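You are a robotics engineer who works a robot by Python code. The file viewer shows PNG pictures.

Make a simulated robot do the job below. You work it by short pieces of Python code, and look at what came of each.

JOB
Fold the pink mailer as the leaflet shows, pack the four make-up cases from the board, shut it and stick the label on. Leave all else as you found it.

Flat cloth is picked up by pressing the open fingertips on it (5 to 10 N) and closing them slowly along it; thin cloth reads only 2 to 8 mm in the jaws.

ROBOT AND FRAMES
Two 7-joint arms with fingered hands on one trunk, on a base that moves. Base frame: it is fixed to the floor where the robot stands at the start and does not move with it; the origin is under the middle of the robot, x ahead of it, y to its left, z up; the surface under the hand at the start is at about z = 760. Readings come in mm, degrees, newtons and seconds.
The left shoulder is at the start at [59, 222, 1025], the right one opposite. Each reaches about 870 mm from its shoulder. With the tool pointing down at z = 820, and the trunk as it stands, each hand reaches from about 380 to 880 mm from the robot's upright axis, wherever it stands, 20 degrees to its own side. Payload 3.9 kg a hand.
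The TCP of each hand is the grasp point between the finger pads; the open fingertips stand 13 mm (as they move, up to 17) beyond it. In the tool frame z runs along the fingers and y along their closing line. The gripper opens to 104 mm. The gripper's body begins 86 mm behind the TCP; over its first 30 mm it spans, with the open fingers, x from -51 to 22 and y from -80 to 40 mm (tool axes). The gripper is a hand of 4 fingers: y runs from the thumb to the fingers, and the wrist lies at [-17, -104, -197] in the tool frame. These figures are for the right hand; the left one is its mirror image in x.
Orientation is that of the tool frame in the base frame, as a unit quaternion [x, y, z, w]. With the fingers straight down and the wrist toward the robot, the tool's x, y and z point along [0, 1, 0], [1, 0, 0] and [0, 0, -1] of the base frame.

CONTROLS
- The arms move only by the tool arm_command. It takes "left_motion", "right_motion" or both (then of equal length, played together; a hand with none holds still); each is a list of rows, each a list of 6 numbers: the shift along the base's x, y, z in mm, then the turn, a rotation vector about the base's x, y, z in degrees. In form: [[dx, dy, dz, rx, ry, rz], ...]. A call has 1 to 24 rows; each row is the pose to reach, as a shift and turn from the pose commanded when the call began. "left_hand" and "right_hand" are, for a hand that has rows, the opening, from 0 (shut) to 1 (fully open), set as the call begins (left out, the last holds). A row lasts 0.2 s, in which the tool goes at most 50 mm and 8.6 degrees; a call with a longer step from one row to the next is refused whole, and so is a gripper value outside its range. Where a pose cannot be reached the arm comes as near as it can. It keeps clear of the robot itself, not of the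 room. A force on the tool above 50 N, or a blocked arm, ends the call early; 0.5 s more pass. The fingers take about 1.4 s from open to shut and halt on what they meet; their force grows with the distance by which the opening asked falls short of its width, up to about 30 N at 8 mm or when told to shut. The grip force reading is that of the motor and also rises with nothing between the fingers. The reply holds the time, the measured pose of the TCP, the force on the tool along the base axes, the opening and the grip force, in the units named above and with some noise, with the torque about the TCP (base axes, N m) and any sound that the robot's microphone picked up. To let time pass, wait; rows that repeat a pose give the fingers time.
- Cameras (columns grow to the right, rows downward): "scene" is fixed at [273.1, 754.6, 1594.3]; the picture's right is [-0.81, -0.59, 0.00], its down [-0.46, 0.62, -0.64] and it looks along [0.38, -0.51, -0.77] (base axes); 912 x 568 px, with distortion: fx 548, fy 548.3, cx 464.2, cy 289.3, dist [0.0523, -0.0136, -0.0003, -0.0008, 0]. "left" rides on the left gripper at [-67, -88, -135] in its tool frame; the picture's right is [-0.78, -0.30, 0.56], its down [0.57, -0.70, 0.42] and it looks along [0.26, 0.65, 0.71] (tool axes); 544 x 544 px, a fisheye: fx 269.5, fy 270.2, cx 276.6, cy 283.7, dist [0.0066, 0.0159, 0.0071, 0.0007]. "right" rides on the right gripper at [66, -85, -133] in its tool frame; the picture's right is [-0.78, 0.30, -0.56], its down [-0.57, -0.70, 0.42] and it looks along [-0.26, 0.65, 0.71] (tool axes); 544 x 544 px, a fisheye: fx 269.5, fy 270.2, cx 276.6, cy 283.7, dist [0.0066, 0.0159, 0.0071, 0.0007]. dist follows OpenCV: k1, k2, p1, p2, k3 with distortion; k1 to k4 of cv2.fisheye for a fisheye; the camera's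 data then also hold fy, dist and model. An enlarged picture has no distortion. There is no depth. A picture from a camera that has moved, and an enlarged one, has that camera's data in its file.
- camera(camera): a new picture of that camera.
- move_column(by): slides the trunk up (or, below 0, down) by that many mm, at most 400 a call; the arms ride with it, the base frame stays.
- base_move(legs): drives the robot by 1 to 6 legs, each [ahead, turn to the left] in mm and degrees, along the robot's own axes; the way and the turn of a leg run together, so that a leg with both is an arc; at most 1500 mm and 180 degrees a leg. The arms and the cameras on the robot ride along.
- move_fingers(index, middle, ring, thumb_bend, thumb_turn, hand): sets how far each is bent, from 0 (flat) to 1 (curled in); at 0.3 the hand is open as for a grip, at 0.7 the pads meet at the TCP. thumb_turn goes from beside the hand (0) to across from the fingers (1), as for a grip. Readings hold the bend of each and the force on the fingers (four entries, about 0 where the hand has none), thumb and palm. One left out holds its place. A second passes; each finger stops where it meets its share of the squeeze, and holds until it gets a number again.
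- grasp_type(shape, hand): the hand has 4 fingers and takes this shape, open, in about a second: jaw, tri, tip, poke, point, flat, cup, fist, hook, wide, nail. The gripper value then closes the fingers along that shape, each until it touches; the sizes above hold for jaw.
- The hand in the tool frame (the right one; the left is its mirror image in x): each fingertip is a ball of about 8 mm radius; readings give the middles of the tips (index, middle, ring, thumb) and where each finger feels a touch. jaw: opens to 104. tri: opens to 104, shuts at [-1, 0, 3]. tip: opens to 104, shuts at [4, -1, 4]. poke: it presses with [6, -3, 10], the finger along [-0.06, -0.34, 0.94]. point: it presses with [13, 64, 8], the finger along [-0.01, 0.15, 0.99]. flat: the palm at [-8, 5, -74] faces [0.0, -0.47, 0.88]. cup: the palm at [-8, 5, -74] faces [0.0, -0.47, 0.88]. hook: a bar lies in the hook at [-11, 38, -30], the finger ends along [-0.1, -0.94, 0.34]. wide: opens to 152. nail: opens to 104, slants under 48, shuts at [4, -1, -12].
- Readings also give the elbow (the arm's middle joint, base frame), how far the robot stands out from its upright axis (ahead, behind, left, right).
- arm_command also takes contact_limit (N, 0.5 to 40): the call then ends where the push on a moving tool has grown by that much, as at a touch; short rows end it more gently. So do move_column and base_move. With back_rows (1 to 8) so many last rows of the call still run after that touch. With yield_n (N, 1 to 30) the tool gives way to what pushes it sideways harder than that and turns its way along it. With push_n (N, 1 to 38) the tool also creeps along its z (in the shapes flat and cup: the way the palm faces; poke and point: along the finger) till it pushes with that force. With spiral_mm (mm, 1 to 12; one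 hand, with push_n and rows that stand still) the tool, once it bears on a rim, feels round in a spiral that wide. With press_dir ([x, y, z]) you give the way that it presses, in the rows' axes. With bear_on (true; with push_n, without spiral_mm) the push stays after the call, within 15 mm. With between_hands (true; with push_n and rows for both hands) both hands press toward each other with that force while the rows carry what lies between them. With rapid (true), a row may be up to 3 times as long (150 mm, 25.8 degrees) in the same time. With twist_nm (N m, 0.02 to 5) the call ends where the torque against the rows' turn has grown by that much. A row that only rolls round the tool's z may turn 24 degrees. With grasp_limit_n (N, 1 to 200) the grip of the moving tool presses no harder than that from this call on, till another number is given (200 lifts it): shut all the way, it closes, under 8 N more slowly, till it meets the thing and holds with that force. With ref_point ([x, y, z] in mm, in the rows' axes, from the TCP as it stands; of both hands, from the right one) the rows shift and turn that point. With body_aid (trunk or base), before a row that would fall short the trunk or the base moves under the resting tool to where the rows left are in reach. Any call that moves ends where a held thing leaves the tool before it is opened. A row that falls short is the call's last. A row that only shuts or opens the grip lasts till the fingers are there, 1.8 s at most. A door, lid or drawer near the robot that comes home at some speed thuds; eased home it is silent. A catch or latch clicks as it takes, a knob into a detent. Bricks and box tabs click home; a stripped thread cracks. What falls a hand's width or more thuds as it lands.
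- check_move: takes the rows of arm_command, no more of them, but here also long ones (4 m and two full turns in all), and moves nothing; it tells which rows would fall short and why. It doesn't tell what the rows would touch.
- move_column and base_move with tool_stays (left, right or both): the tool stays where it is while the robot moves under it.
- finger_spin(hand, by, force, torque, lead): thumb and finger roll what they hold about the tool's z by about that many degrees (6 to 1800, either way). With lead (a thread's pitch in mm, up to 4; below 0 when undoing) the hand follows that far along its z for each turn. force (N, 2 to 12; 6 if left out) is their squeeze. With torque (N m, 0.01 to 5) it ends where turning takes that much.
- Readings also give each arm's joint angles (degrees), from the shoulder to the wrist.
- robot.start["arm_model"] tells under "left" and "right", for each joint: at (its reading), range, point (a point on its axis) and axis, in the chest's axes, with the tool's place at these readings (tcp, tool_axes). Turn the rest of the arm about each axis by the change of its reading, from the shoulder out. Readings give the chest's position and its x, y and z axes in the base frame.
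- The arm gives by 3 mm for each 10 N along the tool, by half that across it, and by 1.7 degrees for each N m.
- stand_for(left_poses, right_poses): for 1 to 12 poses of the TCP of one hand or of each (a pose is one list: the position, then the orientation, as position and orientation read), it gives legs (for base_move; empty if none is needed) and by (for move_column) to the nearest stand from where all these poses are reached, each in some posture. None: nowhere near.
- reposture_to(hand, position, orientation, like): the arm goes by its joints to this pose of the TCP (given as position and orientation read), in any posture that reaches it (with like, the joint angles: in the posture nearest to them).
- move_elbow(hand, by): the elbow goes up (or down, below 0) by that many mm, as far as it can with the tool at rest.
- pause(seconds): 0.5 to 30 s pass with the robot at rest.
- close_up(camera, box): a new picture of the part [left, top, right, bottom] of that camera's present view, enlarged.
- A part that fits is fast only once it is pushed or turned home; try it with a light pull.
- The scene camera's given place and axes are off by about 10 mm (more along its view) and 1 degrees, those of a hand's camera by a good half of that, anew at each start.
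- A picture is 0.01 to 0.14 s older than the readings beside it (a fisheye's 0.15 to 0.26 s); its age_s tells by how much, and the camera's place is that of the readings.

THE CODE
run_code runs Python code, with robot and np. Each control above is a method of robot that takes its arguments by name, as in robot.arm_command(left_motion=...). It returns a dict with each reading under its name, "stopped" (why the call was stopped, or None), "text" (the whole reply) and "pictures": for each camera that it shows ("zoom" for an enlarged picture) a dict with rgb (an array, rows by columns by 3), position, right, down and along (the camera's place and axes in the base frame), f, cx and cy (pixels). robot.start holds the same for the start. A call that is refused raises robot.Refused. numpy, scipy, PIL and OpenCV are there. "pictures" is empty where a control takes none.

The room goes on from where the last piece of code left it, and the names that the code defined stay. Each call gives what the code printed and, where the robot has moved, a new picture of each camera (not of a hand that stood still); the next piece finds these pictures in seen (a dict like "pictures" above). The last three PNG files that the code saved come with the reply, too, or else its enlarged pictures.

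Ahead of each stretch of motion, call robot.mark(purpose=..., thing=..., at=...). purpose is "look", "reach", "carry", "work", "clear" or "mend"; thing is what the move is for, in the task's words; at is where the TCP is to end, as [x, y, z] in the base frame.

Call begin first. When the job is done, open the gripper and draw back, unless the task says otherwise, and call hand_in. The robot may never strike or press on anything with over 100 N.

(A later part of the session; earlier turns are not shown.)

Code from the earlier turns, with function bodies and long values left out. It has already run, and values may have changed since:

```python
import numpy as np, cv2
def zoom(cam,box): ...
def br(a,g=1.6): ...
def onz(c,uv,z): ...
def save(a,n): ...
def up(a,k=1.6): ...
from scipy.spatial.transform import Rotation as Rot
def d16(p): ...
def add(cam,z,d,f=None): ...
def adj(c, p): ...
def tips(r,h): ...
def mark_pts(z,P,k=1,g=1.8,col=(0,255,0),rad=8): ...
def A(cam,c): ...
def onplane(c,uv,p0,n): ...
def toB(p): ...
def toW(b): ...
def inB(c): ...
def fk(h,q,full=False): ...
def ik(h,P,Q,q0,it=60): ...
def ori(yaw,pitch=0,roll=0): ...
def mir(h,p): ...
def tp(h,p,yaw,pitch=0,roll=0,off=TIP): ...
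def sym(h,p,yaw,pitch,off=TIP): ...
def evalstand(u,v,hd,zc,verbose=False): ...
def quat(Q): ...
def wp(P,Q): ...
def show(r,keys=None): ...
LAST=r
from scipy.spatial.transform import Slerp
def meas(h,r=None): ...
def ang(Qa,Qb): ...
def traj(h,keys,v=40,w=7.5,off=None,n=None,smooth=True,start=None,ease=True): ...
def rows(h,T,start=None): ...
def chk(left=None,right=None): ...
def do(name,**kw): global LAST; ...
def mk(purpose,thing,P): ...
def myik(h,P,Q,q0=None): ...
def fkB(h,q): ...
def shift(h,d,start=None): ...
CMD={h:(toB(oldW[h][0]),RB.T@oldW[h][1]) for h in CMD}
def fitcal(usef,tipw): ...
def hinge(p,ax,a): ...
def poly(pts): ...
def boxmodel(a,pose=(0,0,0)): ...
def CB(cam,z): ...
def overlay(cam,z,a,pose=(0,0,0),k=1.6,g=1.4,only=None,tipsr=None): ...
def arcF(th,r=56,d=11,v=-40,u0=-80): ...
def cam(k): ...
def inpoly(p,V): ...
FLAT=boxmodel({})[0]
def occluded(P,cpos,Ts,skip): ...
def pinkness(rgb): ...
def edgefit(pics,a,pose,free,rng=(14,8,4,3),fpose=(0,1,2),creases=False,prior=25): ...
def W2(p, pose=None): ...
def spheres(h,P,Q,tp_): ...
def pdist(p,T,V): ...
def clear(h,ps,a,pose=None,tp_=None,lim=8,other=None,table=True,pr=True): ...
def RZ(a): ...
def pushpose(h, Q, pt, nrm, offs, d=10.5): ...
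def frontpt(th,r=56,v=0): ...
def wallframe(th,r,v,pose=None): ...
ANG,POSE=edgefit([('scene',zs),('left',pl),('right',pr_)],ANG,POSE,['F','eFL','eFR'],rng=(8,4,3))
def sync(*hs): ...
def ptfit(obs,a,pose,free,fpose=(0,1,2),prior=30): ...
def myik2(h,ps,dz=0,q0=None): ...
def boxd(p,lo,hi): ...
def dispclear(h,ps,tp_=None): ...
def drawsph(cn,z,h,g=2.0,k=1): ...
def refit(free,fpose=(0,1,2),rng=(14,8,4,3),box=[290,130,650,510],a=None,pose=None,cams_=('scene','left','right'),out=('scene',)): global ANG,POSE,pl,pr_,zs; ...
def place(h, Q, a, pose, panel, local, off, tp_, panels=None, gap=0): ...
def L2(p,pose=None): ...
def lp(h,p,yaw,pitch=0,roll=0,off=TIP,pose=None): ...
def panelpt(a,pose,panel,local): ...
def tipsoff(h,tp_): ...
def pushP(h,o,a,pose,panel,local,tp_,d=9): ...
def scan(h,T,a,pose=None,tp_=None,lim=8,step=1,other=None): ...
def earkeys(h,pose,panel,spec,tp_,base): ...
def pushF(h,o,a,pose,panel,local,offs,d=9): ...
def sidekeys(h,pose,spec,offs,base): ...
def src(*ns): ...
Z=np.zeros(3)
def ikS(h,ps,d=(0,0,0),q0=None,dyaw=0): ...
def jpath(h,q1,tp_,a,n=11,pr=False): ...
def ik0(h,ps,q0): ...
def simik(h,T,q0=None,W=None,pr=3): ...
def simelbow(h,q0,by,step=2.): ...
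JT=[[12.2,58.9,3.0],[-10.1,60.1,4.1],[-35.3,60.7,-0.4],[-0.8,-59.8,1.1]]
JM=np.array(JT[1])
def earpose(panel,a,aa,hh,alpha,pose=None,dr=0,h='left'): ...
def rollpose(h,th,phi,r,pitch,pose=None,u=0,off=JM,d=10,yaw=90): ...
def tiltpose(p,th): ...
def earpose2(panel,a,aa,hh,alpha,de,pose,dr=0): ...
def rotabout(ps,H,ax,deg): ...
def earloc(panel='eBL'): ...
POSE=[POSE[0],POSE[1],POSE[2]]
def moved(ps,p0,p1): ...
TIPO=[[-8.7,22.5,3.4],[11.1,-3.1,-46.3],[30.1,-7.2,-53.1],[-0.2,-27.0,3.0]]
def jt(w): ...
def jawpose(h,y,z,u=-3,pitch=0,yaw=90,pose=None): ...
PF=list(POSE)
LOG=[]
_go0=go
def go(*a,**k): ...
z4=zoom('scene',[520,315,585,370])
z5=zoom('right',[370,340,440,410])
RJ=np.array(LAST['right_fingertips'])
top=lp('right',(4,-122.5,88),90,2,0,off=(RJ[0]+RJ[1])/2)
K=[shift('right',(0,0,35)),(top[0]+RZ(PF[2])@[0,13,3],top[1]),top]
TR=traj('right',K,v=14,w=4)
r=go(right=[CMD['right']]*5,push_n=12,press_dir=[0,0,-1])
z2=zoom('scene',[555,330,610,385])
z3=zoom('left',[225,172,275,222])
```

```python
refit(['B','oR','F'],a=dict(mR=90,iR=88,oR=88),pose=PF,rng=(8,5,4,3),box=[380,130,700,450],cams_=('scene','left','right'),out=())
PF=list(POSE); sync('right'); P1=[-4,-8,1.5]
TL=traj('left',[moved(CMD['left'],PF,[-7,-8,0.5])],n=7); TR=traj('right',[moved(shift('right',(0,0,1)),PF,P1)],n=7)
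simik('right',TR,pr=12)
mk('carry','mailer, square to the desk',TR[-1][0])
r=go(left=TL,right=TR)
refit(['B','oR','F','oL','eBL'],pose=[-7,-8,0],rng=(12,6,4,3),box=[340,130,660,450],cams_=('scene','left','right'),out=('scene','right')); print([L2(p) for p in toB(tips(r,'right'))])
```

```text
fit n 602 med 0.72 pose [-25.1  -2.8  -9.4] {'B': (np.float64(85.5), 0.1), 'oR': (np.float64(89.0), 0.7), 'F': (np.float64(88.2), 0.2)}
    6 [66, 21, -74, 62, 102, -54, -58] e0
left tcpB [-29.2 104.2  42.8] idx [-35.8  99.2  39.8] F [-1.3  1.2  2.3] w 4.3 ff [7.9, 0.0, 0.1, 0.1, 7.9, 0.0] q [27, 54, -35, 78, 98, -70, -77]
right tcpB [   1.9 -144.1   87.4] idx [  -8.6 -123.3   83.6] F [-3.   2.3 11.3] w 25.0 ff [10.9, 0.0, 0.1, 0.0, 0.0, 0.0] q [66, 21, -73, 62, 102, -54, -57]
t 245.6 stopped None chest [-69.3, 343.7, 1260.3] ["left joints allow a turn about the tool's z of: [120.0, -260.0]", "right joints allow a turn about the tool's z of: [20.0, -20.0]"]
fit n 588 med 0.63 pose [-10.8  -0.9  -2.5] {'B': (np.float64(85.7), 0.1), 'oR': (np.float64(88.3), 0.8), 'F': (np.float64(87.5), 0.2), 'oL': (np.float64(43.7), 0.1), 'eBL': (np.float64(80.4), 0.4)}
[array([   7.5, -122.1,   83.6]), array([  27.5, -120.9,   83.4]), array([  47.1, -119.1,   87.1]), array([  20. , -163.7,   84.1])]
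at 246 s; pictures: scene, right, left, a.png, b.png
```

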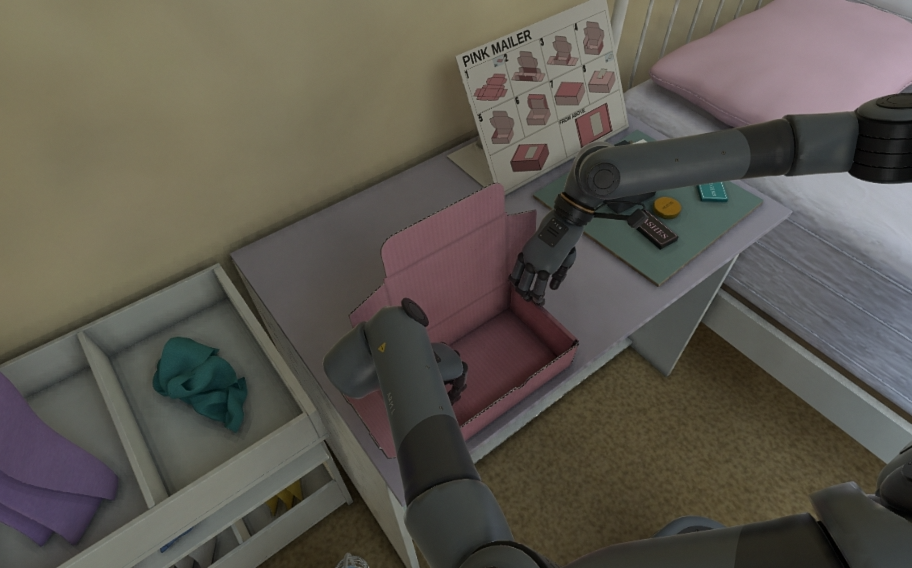

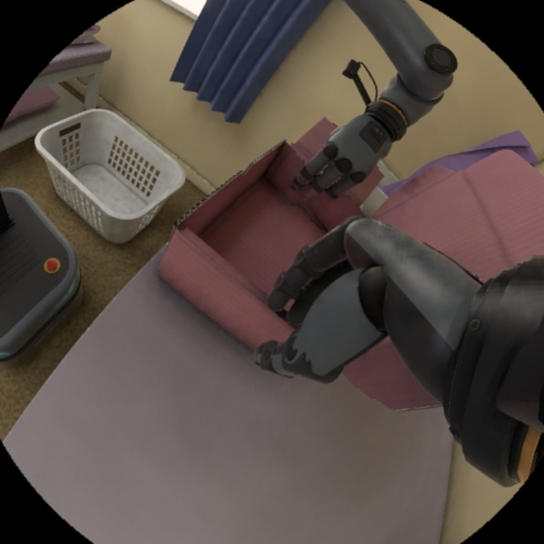

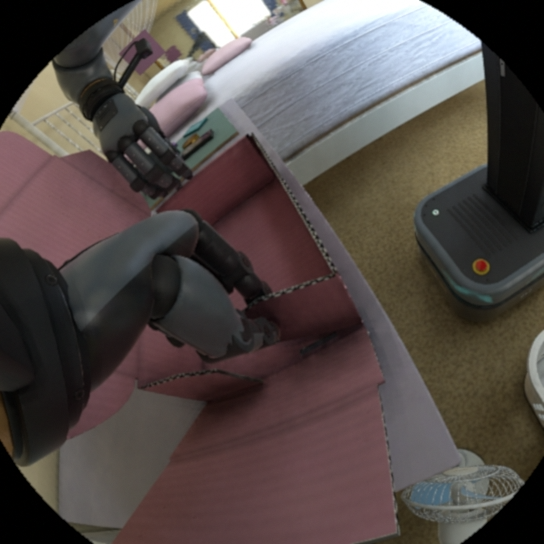

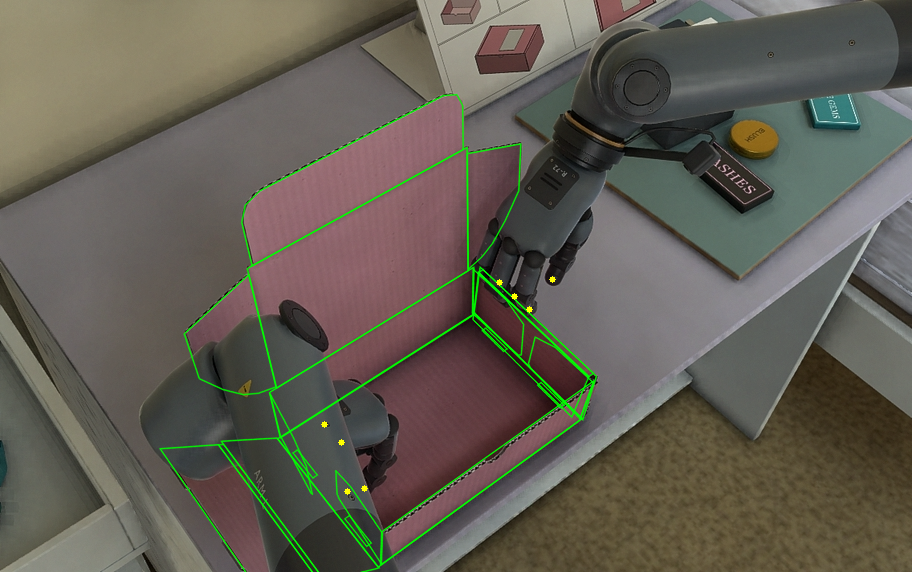

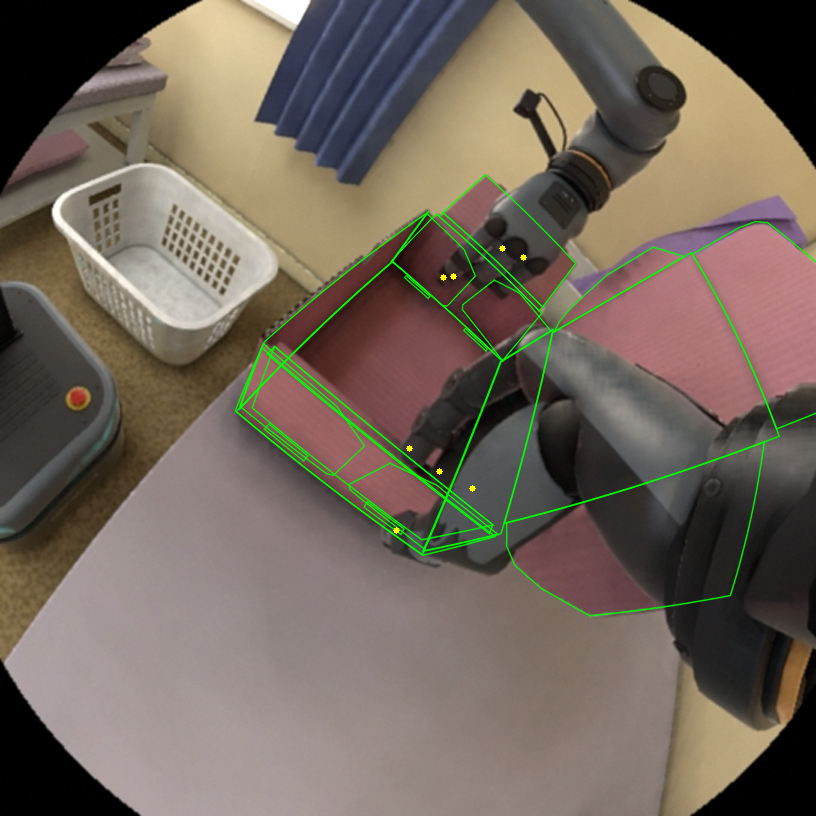

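```python
PF=list(POSE); A4=dict(ANG,eFL=83,eBL=81,F=85,mL=0,iL=0,eFR=90,eBR=90)
JTL=[[-x[0],x[1],x[2]] for x in JT]
def touch(h,a,panel,u,z,yaw,pitch,tp_,gap=0,off=JM,pose=None):
    pose=pose or POSE; s=1 if h=='left' else -1; T=boxmodel(a,pose)[1][panel]
    for ss in np.arange(300,60,-0.5):
        ps=lp(h,(u,s*ss,z),yaw,pitch,0,off=off,pose=pose)
        m=min((pdist(p,T,FLAT[panel])-r_,n) for n,p,r_ in spheres(h,*ps,tp_)[:27])
        if m[0]<=gap: return ps,ss,m[1]
KLw=[]
for th,u_,z,yw,pi,g in[(44,-15,88,-58,-22,10),(44,-15,88,-58,-22,0),(54,-12,104,-63,-21,0),(66,-8,120,-70,-19,0),(78,-4,131,-76,-17,0),(89,0,137,-80,-15,0)]:
    ps,ss,n=touch('left',dict(A4,oL=th),'iL',u_,z,yw,pi,JTL,g); KLw.append(ps); print(th,ss,n,myik2('left',ps),end=''); clear('left',ps,dict(A4,oL=th),tp_=JTL,lim=12)
```

```text
44 254.5 idp [9, 48, 14, 57, 102, -83, -92] e0 m32   idp-iL:10 itip-iL:10
44 242.5 idp [7, 47, 14, 62, 102, -81, -90] e0 m34   idp-iL:-0 itip-iL:2 mdp-iL:4 mtip-iL:9
54 220.0 itip [8, 49, 10, 65, 104, -83, -88] e0 m32   itip-iL:-0 idp-iL:-0 mdp-iL:2 mtip-iL:7
66 194.0 itip [12, 52, 3, 66, 106, -84, -88] e0 m31   itip-iL:-0 idp-iL:2 mdp-iL:3 mtip-iL:6
78 165.0 itip [15, 55, -3, 68, 108, -85, -87] e0 m30   itip-iL:-0 mdp-iL:3 mtip-iL:4 idp-iL:4 rtip-iL:9 rdp-iL:11
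89 137.5 itip [18, 56, -8, 71, 108, -84, -85] e0 m31   itip-iL:-0 mtip-iL:2 mdp-iL:3 idp-iL:6 rtip-iL:7 rdp-iL:10
at 246 s; pictures: none, as the robot has not moved
```

```python
P,Q=CMD['left']; Qm=Slerp([0,1],Rot.from_matrix([Q,KLw[0][1]]))
K1=[(P+[0,3,40],Q),(P+[-5,25,72],Qm(0.2).as_matrix())]
TL1=traj('left',K1,v=22,w=5); scan('left',TL1,A4,tp_=TIPO,lim=4); print('jaw'); clear('left',K1[-1],A4,tp_=JTL,lim=20)
K2=[lp('left',(-15,205,142),-65,-14,0,off=JM),lp('left',(-15,256,122),-59,-20,0,off=JM),KLw[0]]
TL2=traj('left',K2,start=K1[-1],v=24,w=5); scan('left',TL2,A4,tp_=JTL,lim=10)
TL3=traj('left',KLw[1:],start=KLw[0],v=13,w=3.5)
o=simik('left',TL1+TL2+TL3,pr=4)
mk('reach','left side wall of the mailer',KLw[0][0])
r=go(left=[CMD['left']]*2+TL1,left_hand=0.33,quiet=True)
r=do('grasp_type',hand='left',shape='jaw')
r=go(left=TL2)
refit(['B','F','oL','eBL','eFL'],a=dict(F=85,eFL=82),rng=(8,5,4,3),box=[340,130,660,480],cams_=('scene','left','right'),out=('scene','right'))
```

```text
0 th10-eFL:-7
1 th10-eFL:-1
jaw
   
1 th10-iL:9
2 th10-iL:8
9 itip-iL:4
10 itip-iL:9 idp-iL:9
    3 [21, 64, -28, 89, 105, -69, -72] e0
    7 [12, 69, -18, 87, 114, -68, -76] e0
    11 [5, 69, -8, 74, 124, -70, -85] e0
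    15 [10, 60, -7, 55, 125, -74, -97] e0
    19 [10, 62, -10, 63, 124, -74, -93] e0
    23 [17, 62, -15, 67, 120, -79, -90] e0
    26 [20, 62, -18, 70, 117, -79, -88] e0
left tcpB [-47.  299.2  65.8] idx [-30.  245.6  84.2] F [ 0.4 -0.1  0.7] w 96.0 ff [0.0, 0.0, 0.0, 0.0, 0.1, 0.0] q [10, 60, -8, 54, 125, -74, -97]
right tcpB [   4.7 -145.9   85.4] idx [  -5.8 -127.3   80. ] F [-1.8 -1.8  8.1] w 25.9 ff [4.2, 3.9, 0.0, 0.0, 0.1, 0.1] q [66, 21, -73, 62, 102, -54, -57]
t 252.6 stopped None chest [-67.7, 345.2, 1260.5] ["left joints allow a turn about the tool's z of: [20.0, -60.0]"]
fit n 735 med 0.69 pose [-9.5 -1.8 -2.6] {'B': (np.float64(86.0), 0.0), 'F': (np.float64(87.1), 0.2), 'oL': (np.float64(42.7), 0.1), 'eBL': (np.float64(80.6), 0.3), 'eFL': (np.float64(81.4), 0.4)}
at 254 s; pictures: scene, right, left, a.png, b.png
```

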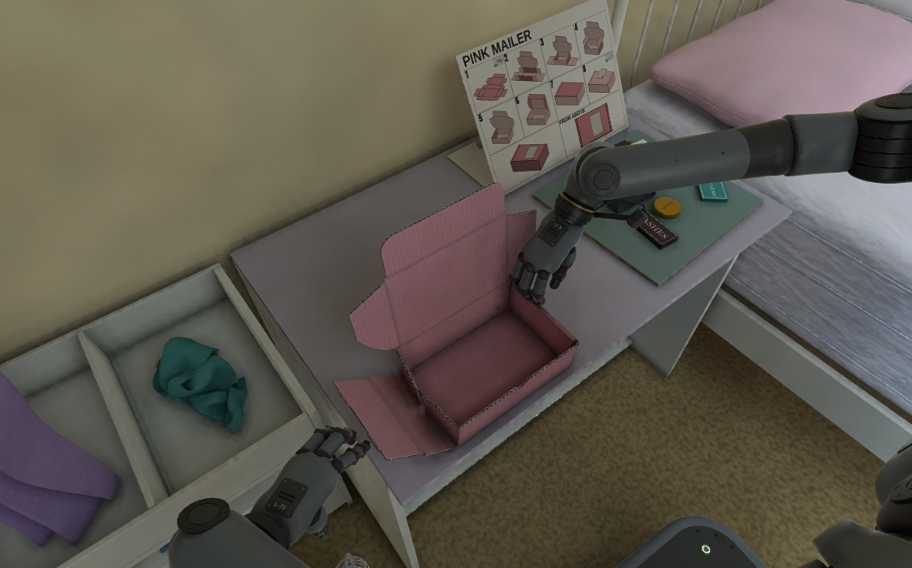

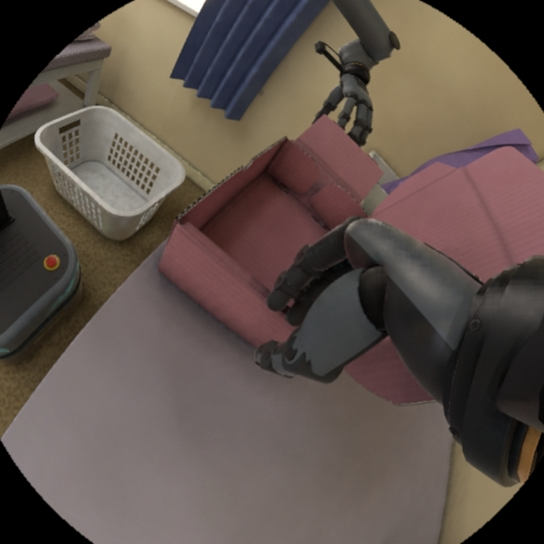

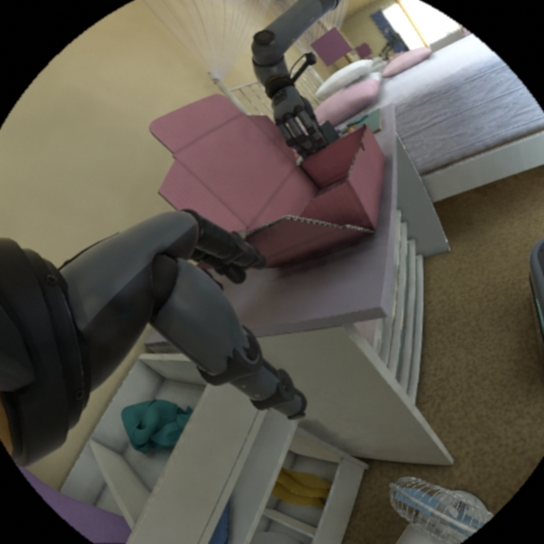

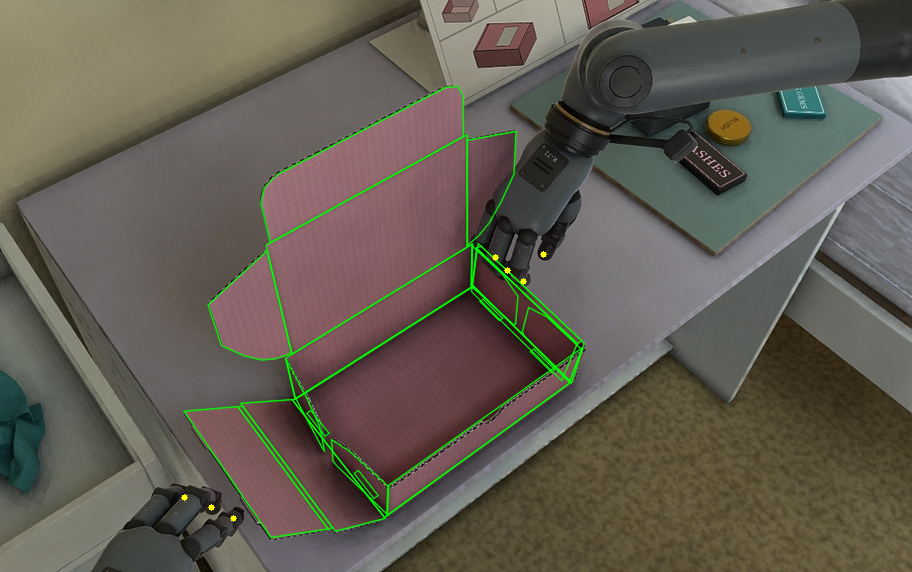

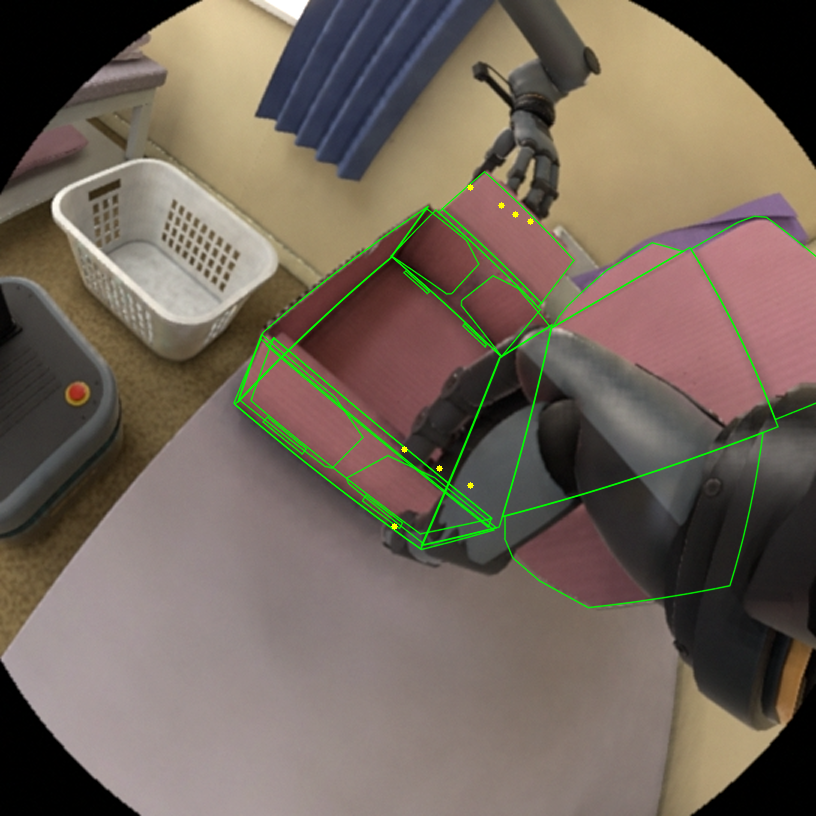

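```python
PF=list(POSE); A4.update(F=87,B=86)
KLw=[]
for th,u_,z,yw,pi,g in[(43,-15,87,-58,-22,0),(54,-12,104,-63,-21,0),(66,-8,120,-70,-19,0),(78,-4,131,-76,-17,0),(89,0,137,-80,-15,0)]:
    KLw.append(touch('left',dict(A4,oL=th),'iL',u_,z,yw,pi,JTL,g)[0])
K=[rollpose('left',92,ph,r_,pi,u=2,yaw=yw) for ph,r_,pi,yw in[(6,62,-14,82),(18,61,-12,84),(30,60,-10,86)]]
TL3=traj('left',KLw,v=13,w=3.5,ease=False); TL4=traj('left',K,start=KLw[-1],v=6,w=3,ease=False); print(len(TL3),len(TL4))
mk('work','left side wall of the mailer',K[-1][0])
r=go(left=TL3+TL4); print([L2(p) for p in toB(tips(r,'right'))])
refit(['B','F','oL','iL'],a=dict(oL=92,mL=15,iL=15,eFL=92,eBL=92),rng=(12,6,4,3),box=[340,130,660,480],cams_=('scene','left','right'),out=('scene','right'))
```

```text
10 7
OFF left 6.1 0.6
left tcpB [-11.9 156.1 118.6] idx [-21.7  97.  125.3] F [-0.3  1.6  0.3] w 96.4 ff [1.6, 0.5, 0.0, 0.0, 0.0, 0.1] q [25, 60, -23, 74, 111, -79, -84]
right tcpB [   4.3 -146.7   85.1] idx [  -6.2 -128.1   79.7] F [-0.2 -0.8  8.3] w 25.1 ff [4.7, 2.8, 0.0, 0.0, 0.1, 0.0] q [66, 21, -73, 63, 102, -54, -57]
t 258.2 stopped None chest [-67.5, 345.4, 1260.4] ["left joints allow a turn about the tool's z of: [110.0, -60.0]"]
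[array([   8.9, -126.1,   79.7]), array([  30.2, -123.3,   80.6]), array([  48.6, -120.9,   84.7]), array([  21.4, -165.4,   81.9])]
fit n 587 med 0.72 pose [-11.1  -1.5  -2.4] {'B': (np.float64(85.7), 0.1), 'F': (np.float64(87.6), 0.2), 'oL': (np.float64(93.2), 0.4), 'iL': (np.float64(15.1), 0.7)}
at 259 s; pictures: scene, left, a.png, b.png
```

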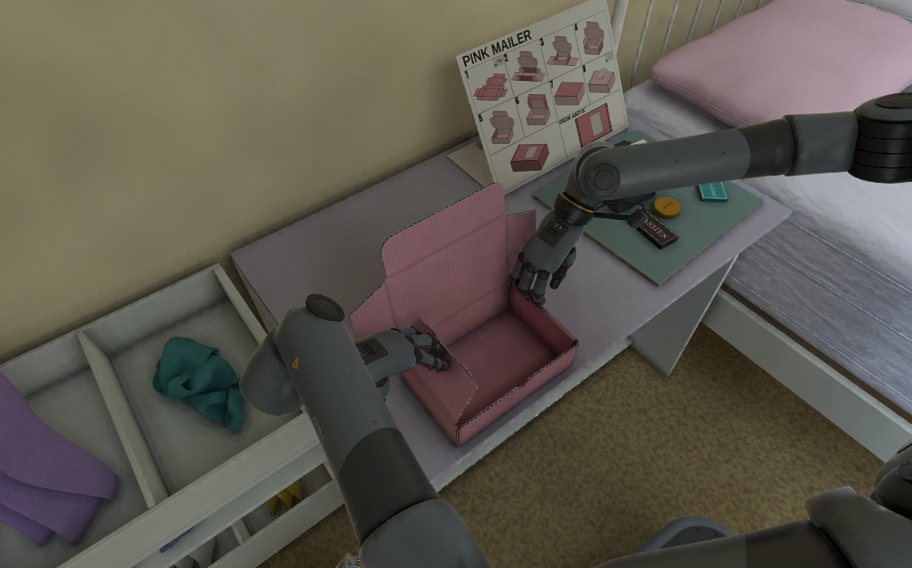

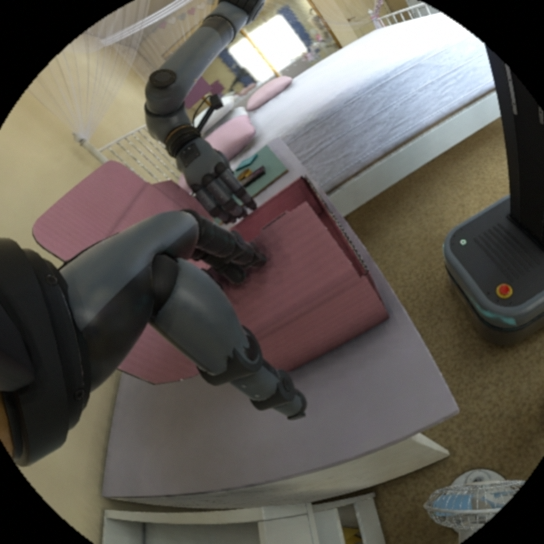

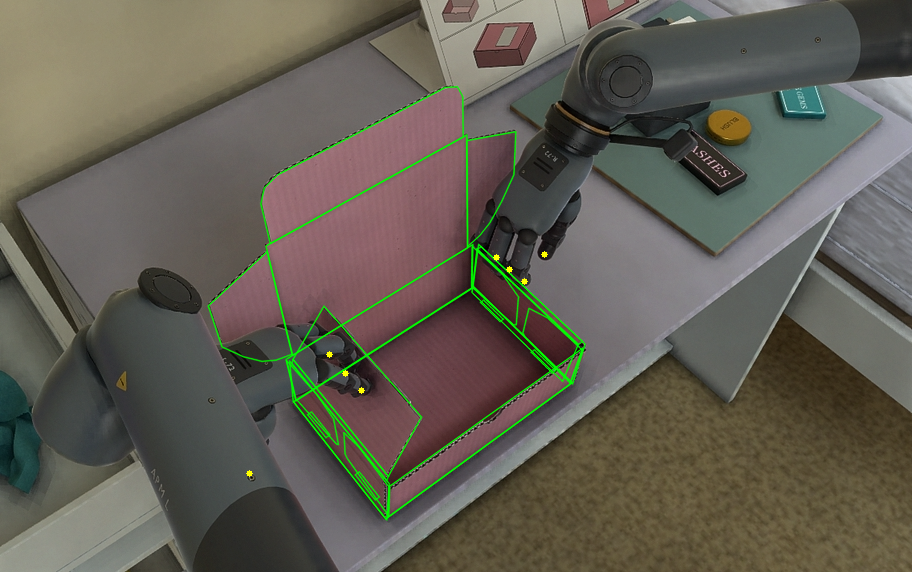

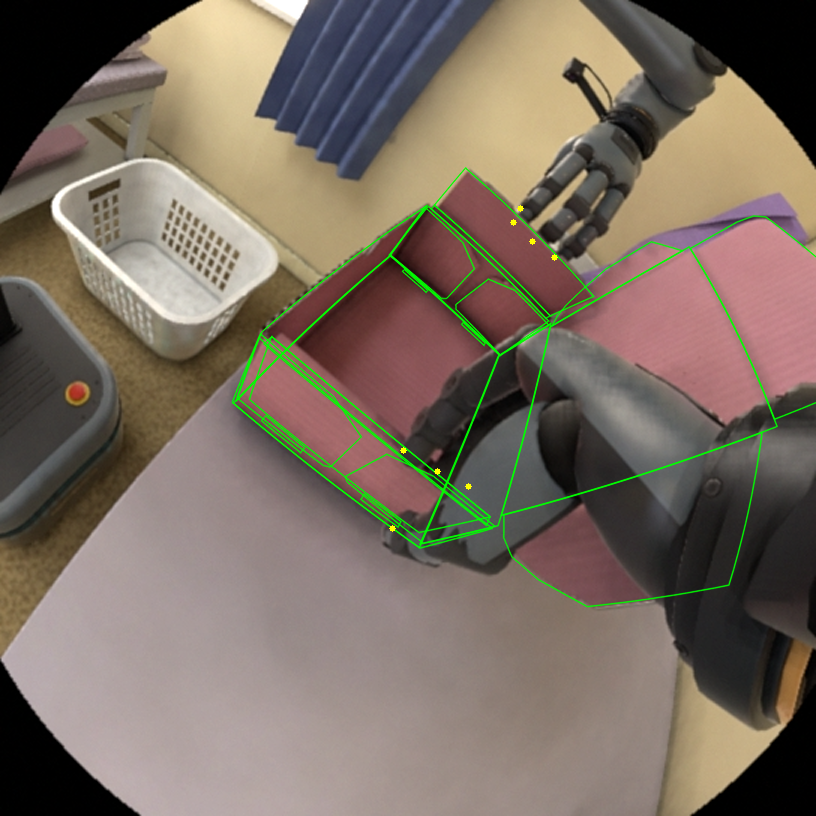

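```python
PF=list(POSE); sync('left'); print(LAST['left_fingertips'],[L2(p) for p in toB(tips(LAST,'left'))])
JML=mir('left',LAST['left_fingertips'][1])
K=[rollpose('left',92,ph,r_,pi,u=4,yaw=yw,off=JML) for ph,r_,pi,yw in[(44,59,-8,87),(58,58,-5,88),(70,57,-3,89),(80,56,-1,90)]]
TL=traj('left',K,v=7,w=3,ease=False); print(len(TL),L2(K[-1][0]))
mk('work','left inner wall of the mailer',jawpose('left',4.5,33,u=-3)[0])
r=go(left=TL)
K1=jawpose('left',20,92,u=-4); K2=jawpose('left',19,72,u=-4); K3=jawpose('left',20,52,u=-3)
if abs(r['left_contact_force'][2])<5 and not r['stopped']:
    TL=traj('left',[K1],n=3,ease=False)+traj('left',[K2,K3,jawpose('left',20,42,u=-3)],start=K1,v=7)
    r=go(left=TL,left_hand=0.45,grasp_limit_n=200); print([L2(p) for p in toB(tips(r,'left'))],[L2(p) for p in toB(tips(r,'right'))])
refit(['B','F','oL','mL'],a=dict(oL=90,mL=115,iL=22),rng=(12,6,4,3),box=[340,130,660,480],cams_=('scene','left','right'),out=('scene','right'))
```

```text
[[-11.8, 59.0, 3.7], [11.5, 59.0, 3.7], [34.6, 60.3, 0.0], [-1.2, -60.7, 1.7]] [array([-14.7,  98. , 125.3]), array([  8.6,  99.8, 125.2]), array([ 31.7, 100.9, 129. ]), array([-13.1, 216.7, 106.3])]
7 [ -7.5 125.4  94.3]
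left tcpB [-13.2 124.2  95.6] idx [-28.1  65.6  95.1] F [-0.4  1.   2.1] w 93.7 ff [0.0, 1.7, 0.0, 0.1, 0.1, 0.0] q [28, 58, -30, 80, 101, -76, -79]
right tcpB [   4.4 -147.    85.1] idx [  -6.1 -128.4   79.7] F [ 0.1 -1.1  6.1] w 24.3 ff [5.3, 2.0, 0.0, 0.1, 0.1, 0.0] q [66, 21, -74, 63, 101, -54, -57]
t 261.7 stopped None chest [-67.7, 345.1, 1260.4] ["left joints allow a turn about the tool's z of: [120.0, -280.0]"]
left tcpB [ -9.1 100.1  42.6] idx [-20.7  69.   38.3] F [-0.7  0.4 -0.1] w 48.9 ff [0.1, 0.0, 0.0, 0.0, 0.0, 0.1] q [29, 51, -35, 74, 97, -71, -81]
right tcpB [   6.1 -148.6   81.1] idx [  -4.4 -130.    75.6] F [-0.7 -0.1  0.6] w 24.4 ff [0.0, 0.0, 0.0, 0.0, 0.0, 0.0] q [66, 21, -74, 62, 101, -54, -57]
t 265.0 stopped None chest [-66.1, 344.1, 1260.7] ["left joints allow a turn about the tool's z of: [110.0, -260.0]"]
[array([-12.5,  70.1,  38.3]), array([ 9.1, 70.9, 38. ]), array([30.3, 69.3, 42.8]), array([ -3. , 134.5,  39.4])] [array([  12.1, -128.1,   75.6]), array([  33.3, -125.4,   76.4]), array([  51.8, -123. ,   80.5]), array([  24.4, -167.4,   78.1])]
fit n 129 med 0.35 pose [-19.6   0.8  -6. ] {'B': (np.float64(85.5), 0.2), 'F': (np.float64(89.0), 0.4), 'oL': (np.float64(103.8), 1.4), 'mL': (np.float64(103.2), 0.8)}
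at 265 s; pictures: scene, right, left, a.png, b.png
```

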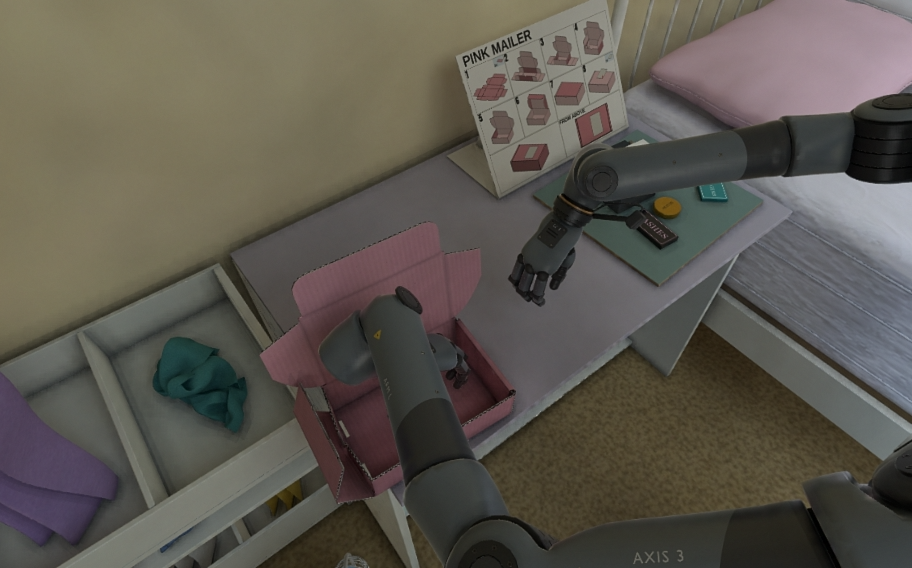

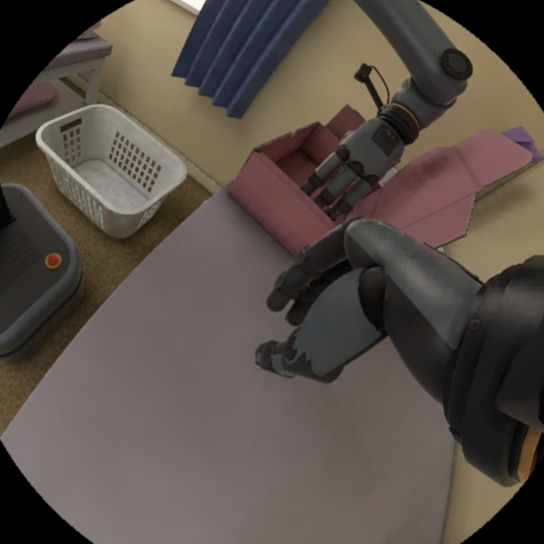

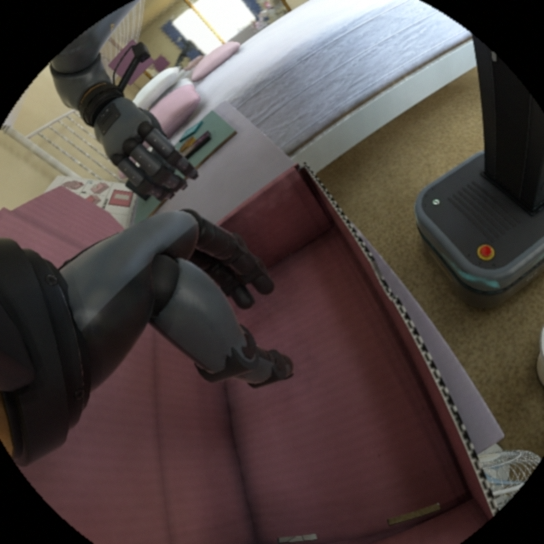

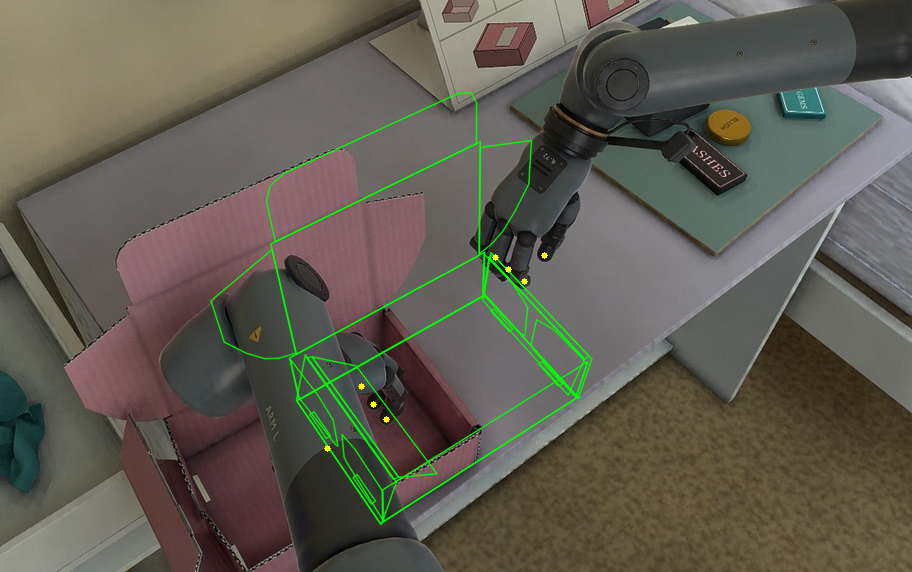

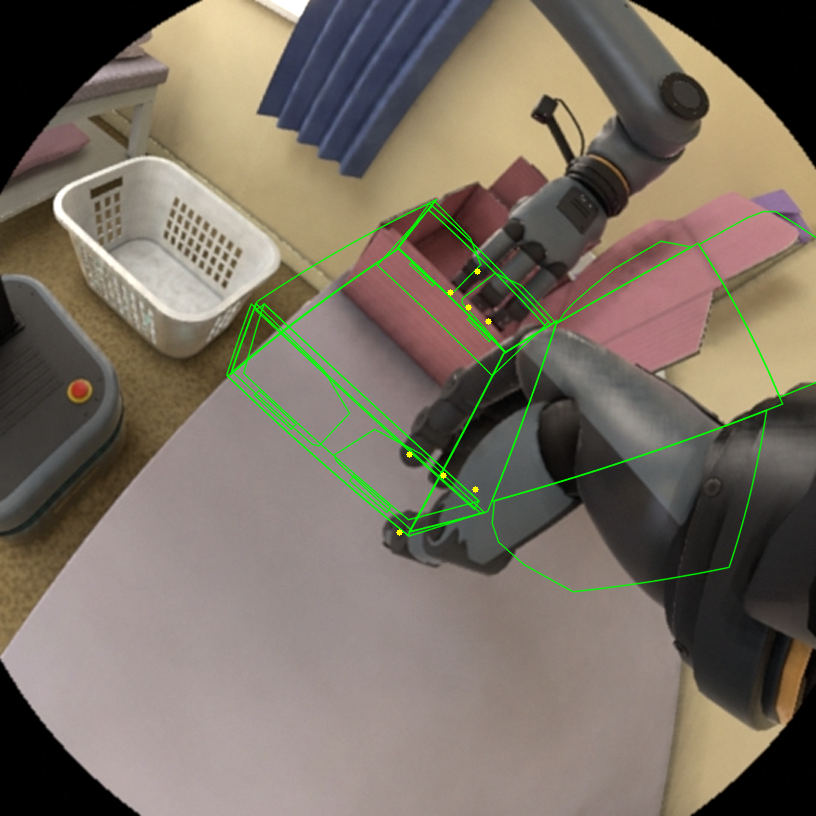

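```python
zs=zoom('scene',[220,180,600,540]); c=CB('scene',zs); save(br(zs['rgb'],1.6),'c.png')
s0=cam('scene'); c0=CB('scene',s0)
print(onz(c0,(514,392),73),onz(c0,(514,409),0),onz(c0,(456,318),73),onz(c0,(378,494),0))
```

```text
[-98.8  21.2  73. ] [-95.9  11.9   0. ] [64.7  1.5 73. ] [-66.5 258.1   0. ]
at 265 s; pictures: c.png
```

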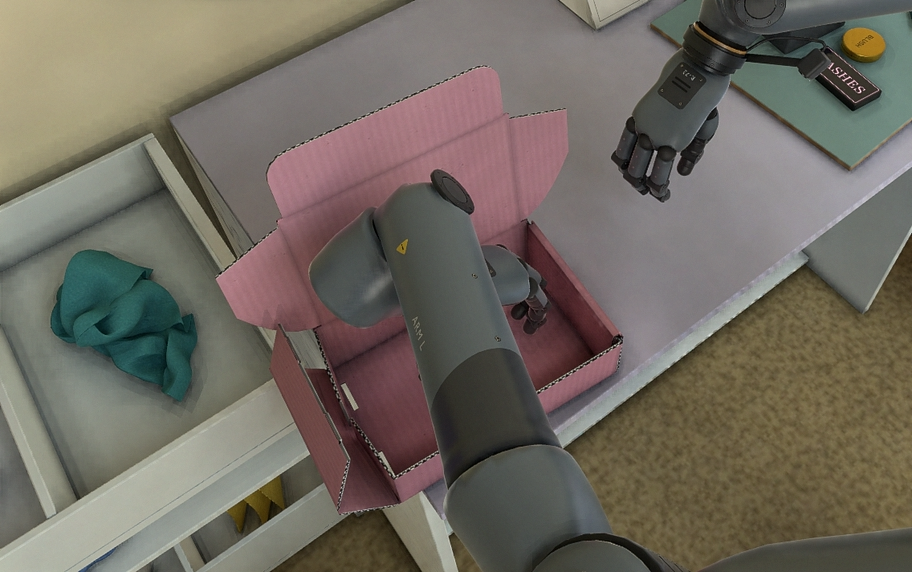

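```python
refit(['B','F','oL','mL','eFL','eBL','lid'],a=dict(oL=45,mL=40,iL=5,eFL=82,eBL=82,B=85,F=87),pose=[-2,128,-7],rng=(16,10,6,4,3),box=[220,180,600,540],cams_=('scene','left','right'),out=('scene','left','right'))
clear('left',meas('left'),ANG,POSE,lim=25); print([L2(p) for p in toB(tips(LAST,'left'))])
```

```text
fit n 560 med 0.5 pose [ -1.8 131.7  -7.1] {'B': (np.float64(86.1), 0.2), 'F': (np.float64(87.0), 0.2), 'oL': (np.float64(49.0), 0.7), 'mL': (np.float64(37.0), 1.2), 'eFL': (np.float64(85.8), 0.3), 'eBL': (np.float64(81.3), 0.3), 'lid': (np.float64(-1.9), 0.3)}
   
[array([-10.9, -64.6,  38.3]), array([ 10.5, -62. ,  38. ]), array([ 31.8, -61.9,  42.8]), array([-6.8,  0.4, 39.4])]
at 265 s; pictures: a.png, b.png, c.png
```

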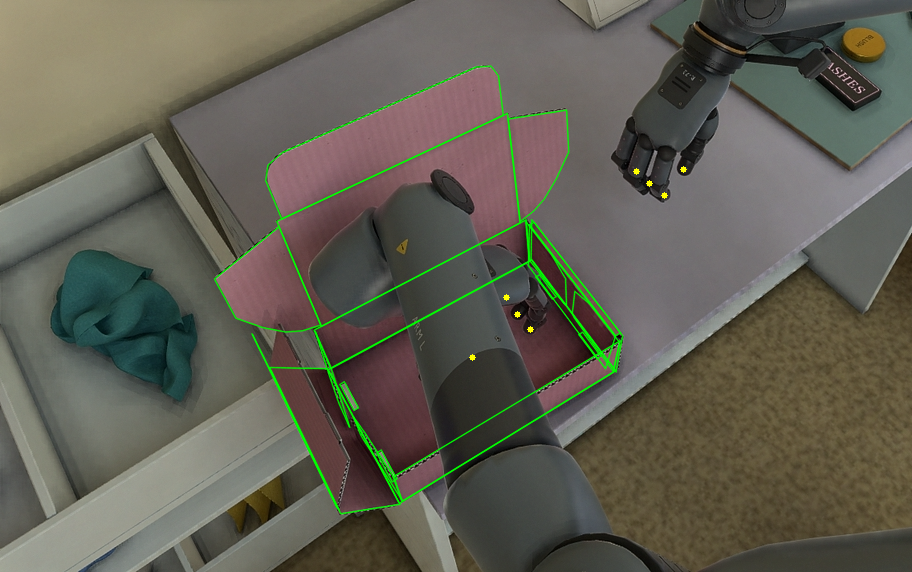

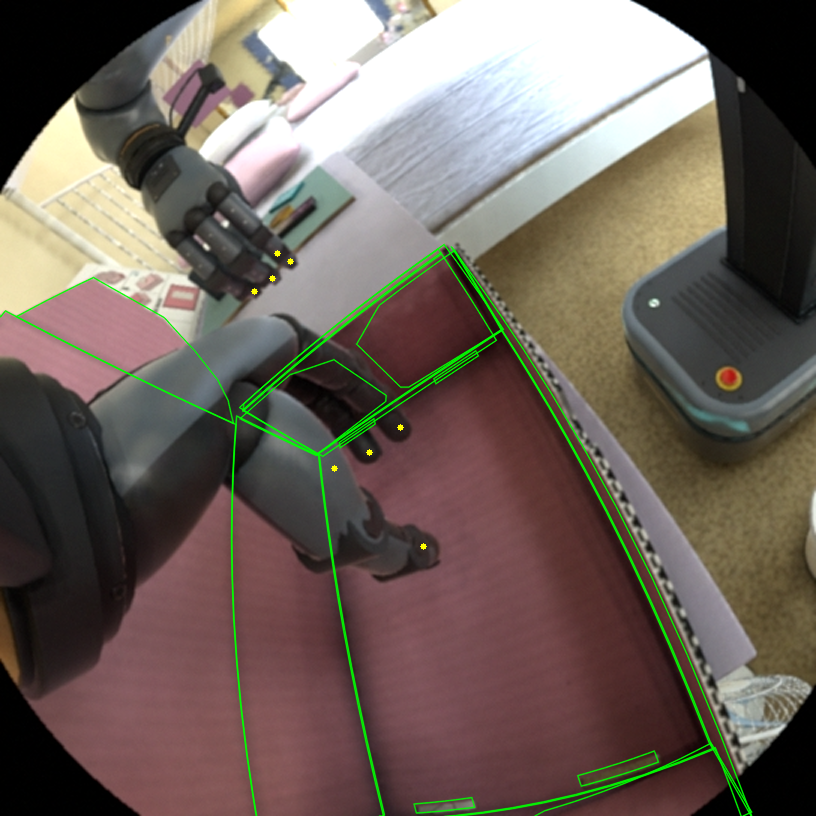

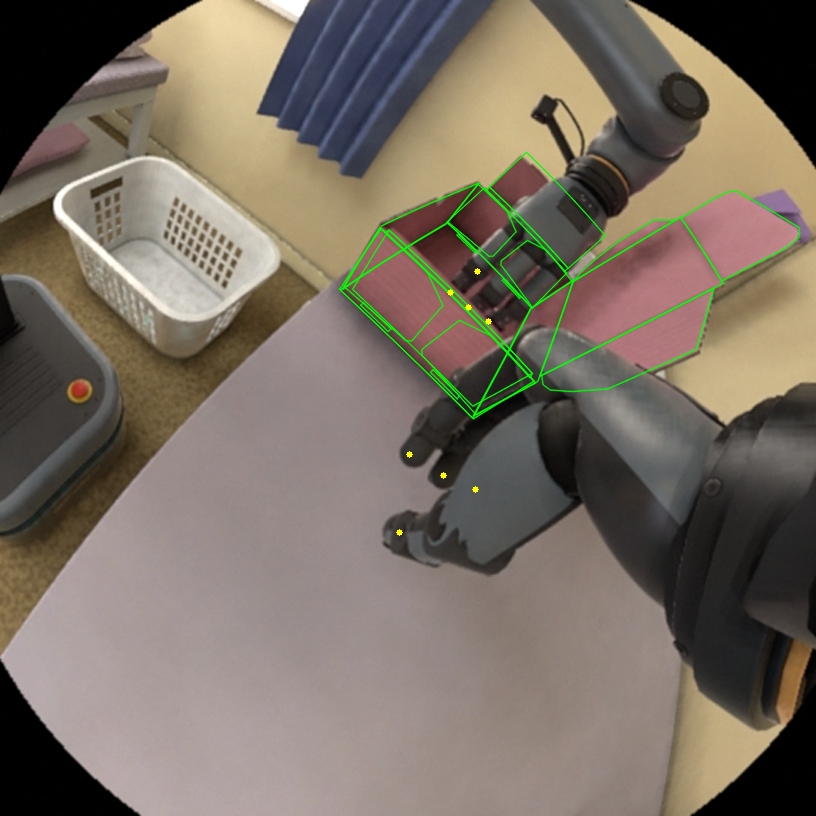

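```python
PF=list(POSE); sync(); A5=dict(ANG,oL=47,mL=50,iL=5)
RW=tp('right',(-22,-250,118),86,0,0,off=Z)
TR=traj('right',[shift('right',(-8,-45,22)),RW],v=28)
Lend=tp('left',(-18,-97,44),-90,0,0,off=Z)
TL=traj('left',[Lend],v=15)
print(len(TL),len(TR)); simik('left',TL,pr=20); simik('right',TR,pr=20)
clear('left',Lend,A5,[-12,-35,-2],lim=12,other=spheres('right',*RW,jt(0.5))); clear('right',RW,A5,[-12,-35,-2],tp_=jt(.5),lim=25)
mk('mend','mailer, back to the middle of the desk',Lend[0])
r=go(left=TL,right=TR,right_hand=0.5)
refit(['B','F'],a=A5,pose=[-12,-35,-3],rng=(16,10,6,4,3),box=[340,130,660,480],cams_=('scene','left','right'),out=('scene','right'))
```

```text
15 6
    14 [34, 38, -46, 84, 81, -60, -54] e0
    5 [61, 45, -72, 87, 103, -51, -51] e0
   mmp-iR:-1 mmp-mR:-1 mdip-iR:-1 rdip-iR:1 rmp-iR:1 rmp-mR:1 mdip-eBR:3 rdip-eBR:4 mpip-mR:4
   
left tcpB [-17.8 -96.6  45.3] idx [ -28.  -128.2   41.2] F [ 0.7 -0.2  0.6] w 46.9 ff [0.0, 0.0, 0.0, 0.0, 0.0, 0.0] q [34, 39, -46, 85, 81, -60, -54]
right tcpB [ -24.9 -248.1  117.8] idx [ -32.4 -214.5  114.5] F [-0.2  0.7 -1.2] w 51.1 ff [0.0, 0.0, 0.0, 0.0, 0.1, 0.0] q [62, 45, -73, 87, 103, -50, -50]
t 269.1 stopped None chest [-66.5, 343.8, 1261.0] ["left joints allow a turn about the tool's z of: [120.0, -160.0]", "right joints allow a turn about the tool's z of: [200.0, -90.0]"]
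fit n 466 med 1.04 pose [-20.1 -44.8  -0.6] {'B': (np.float64(86.4), 0.1), 'F': (np.float64(86.7), 0.2)}
at 269 s; pictures: scene, right, left, a.png, b.png
```

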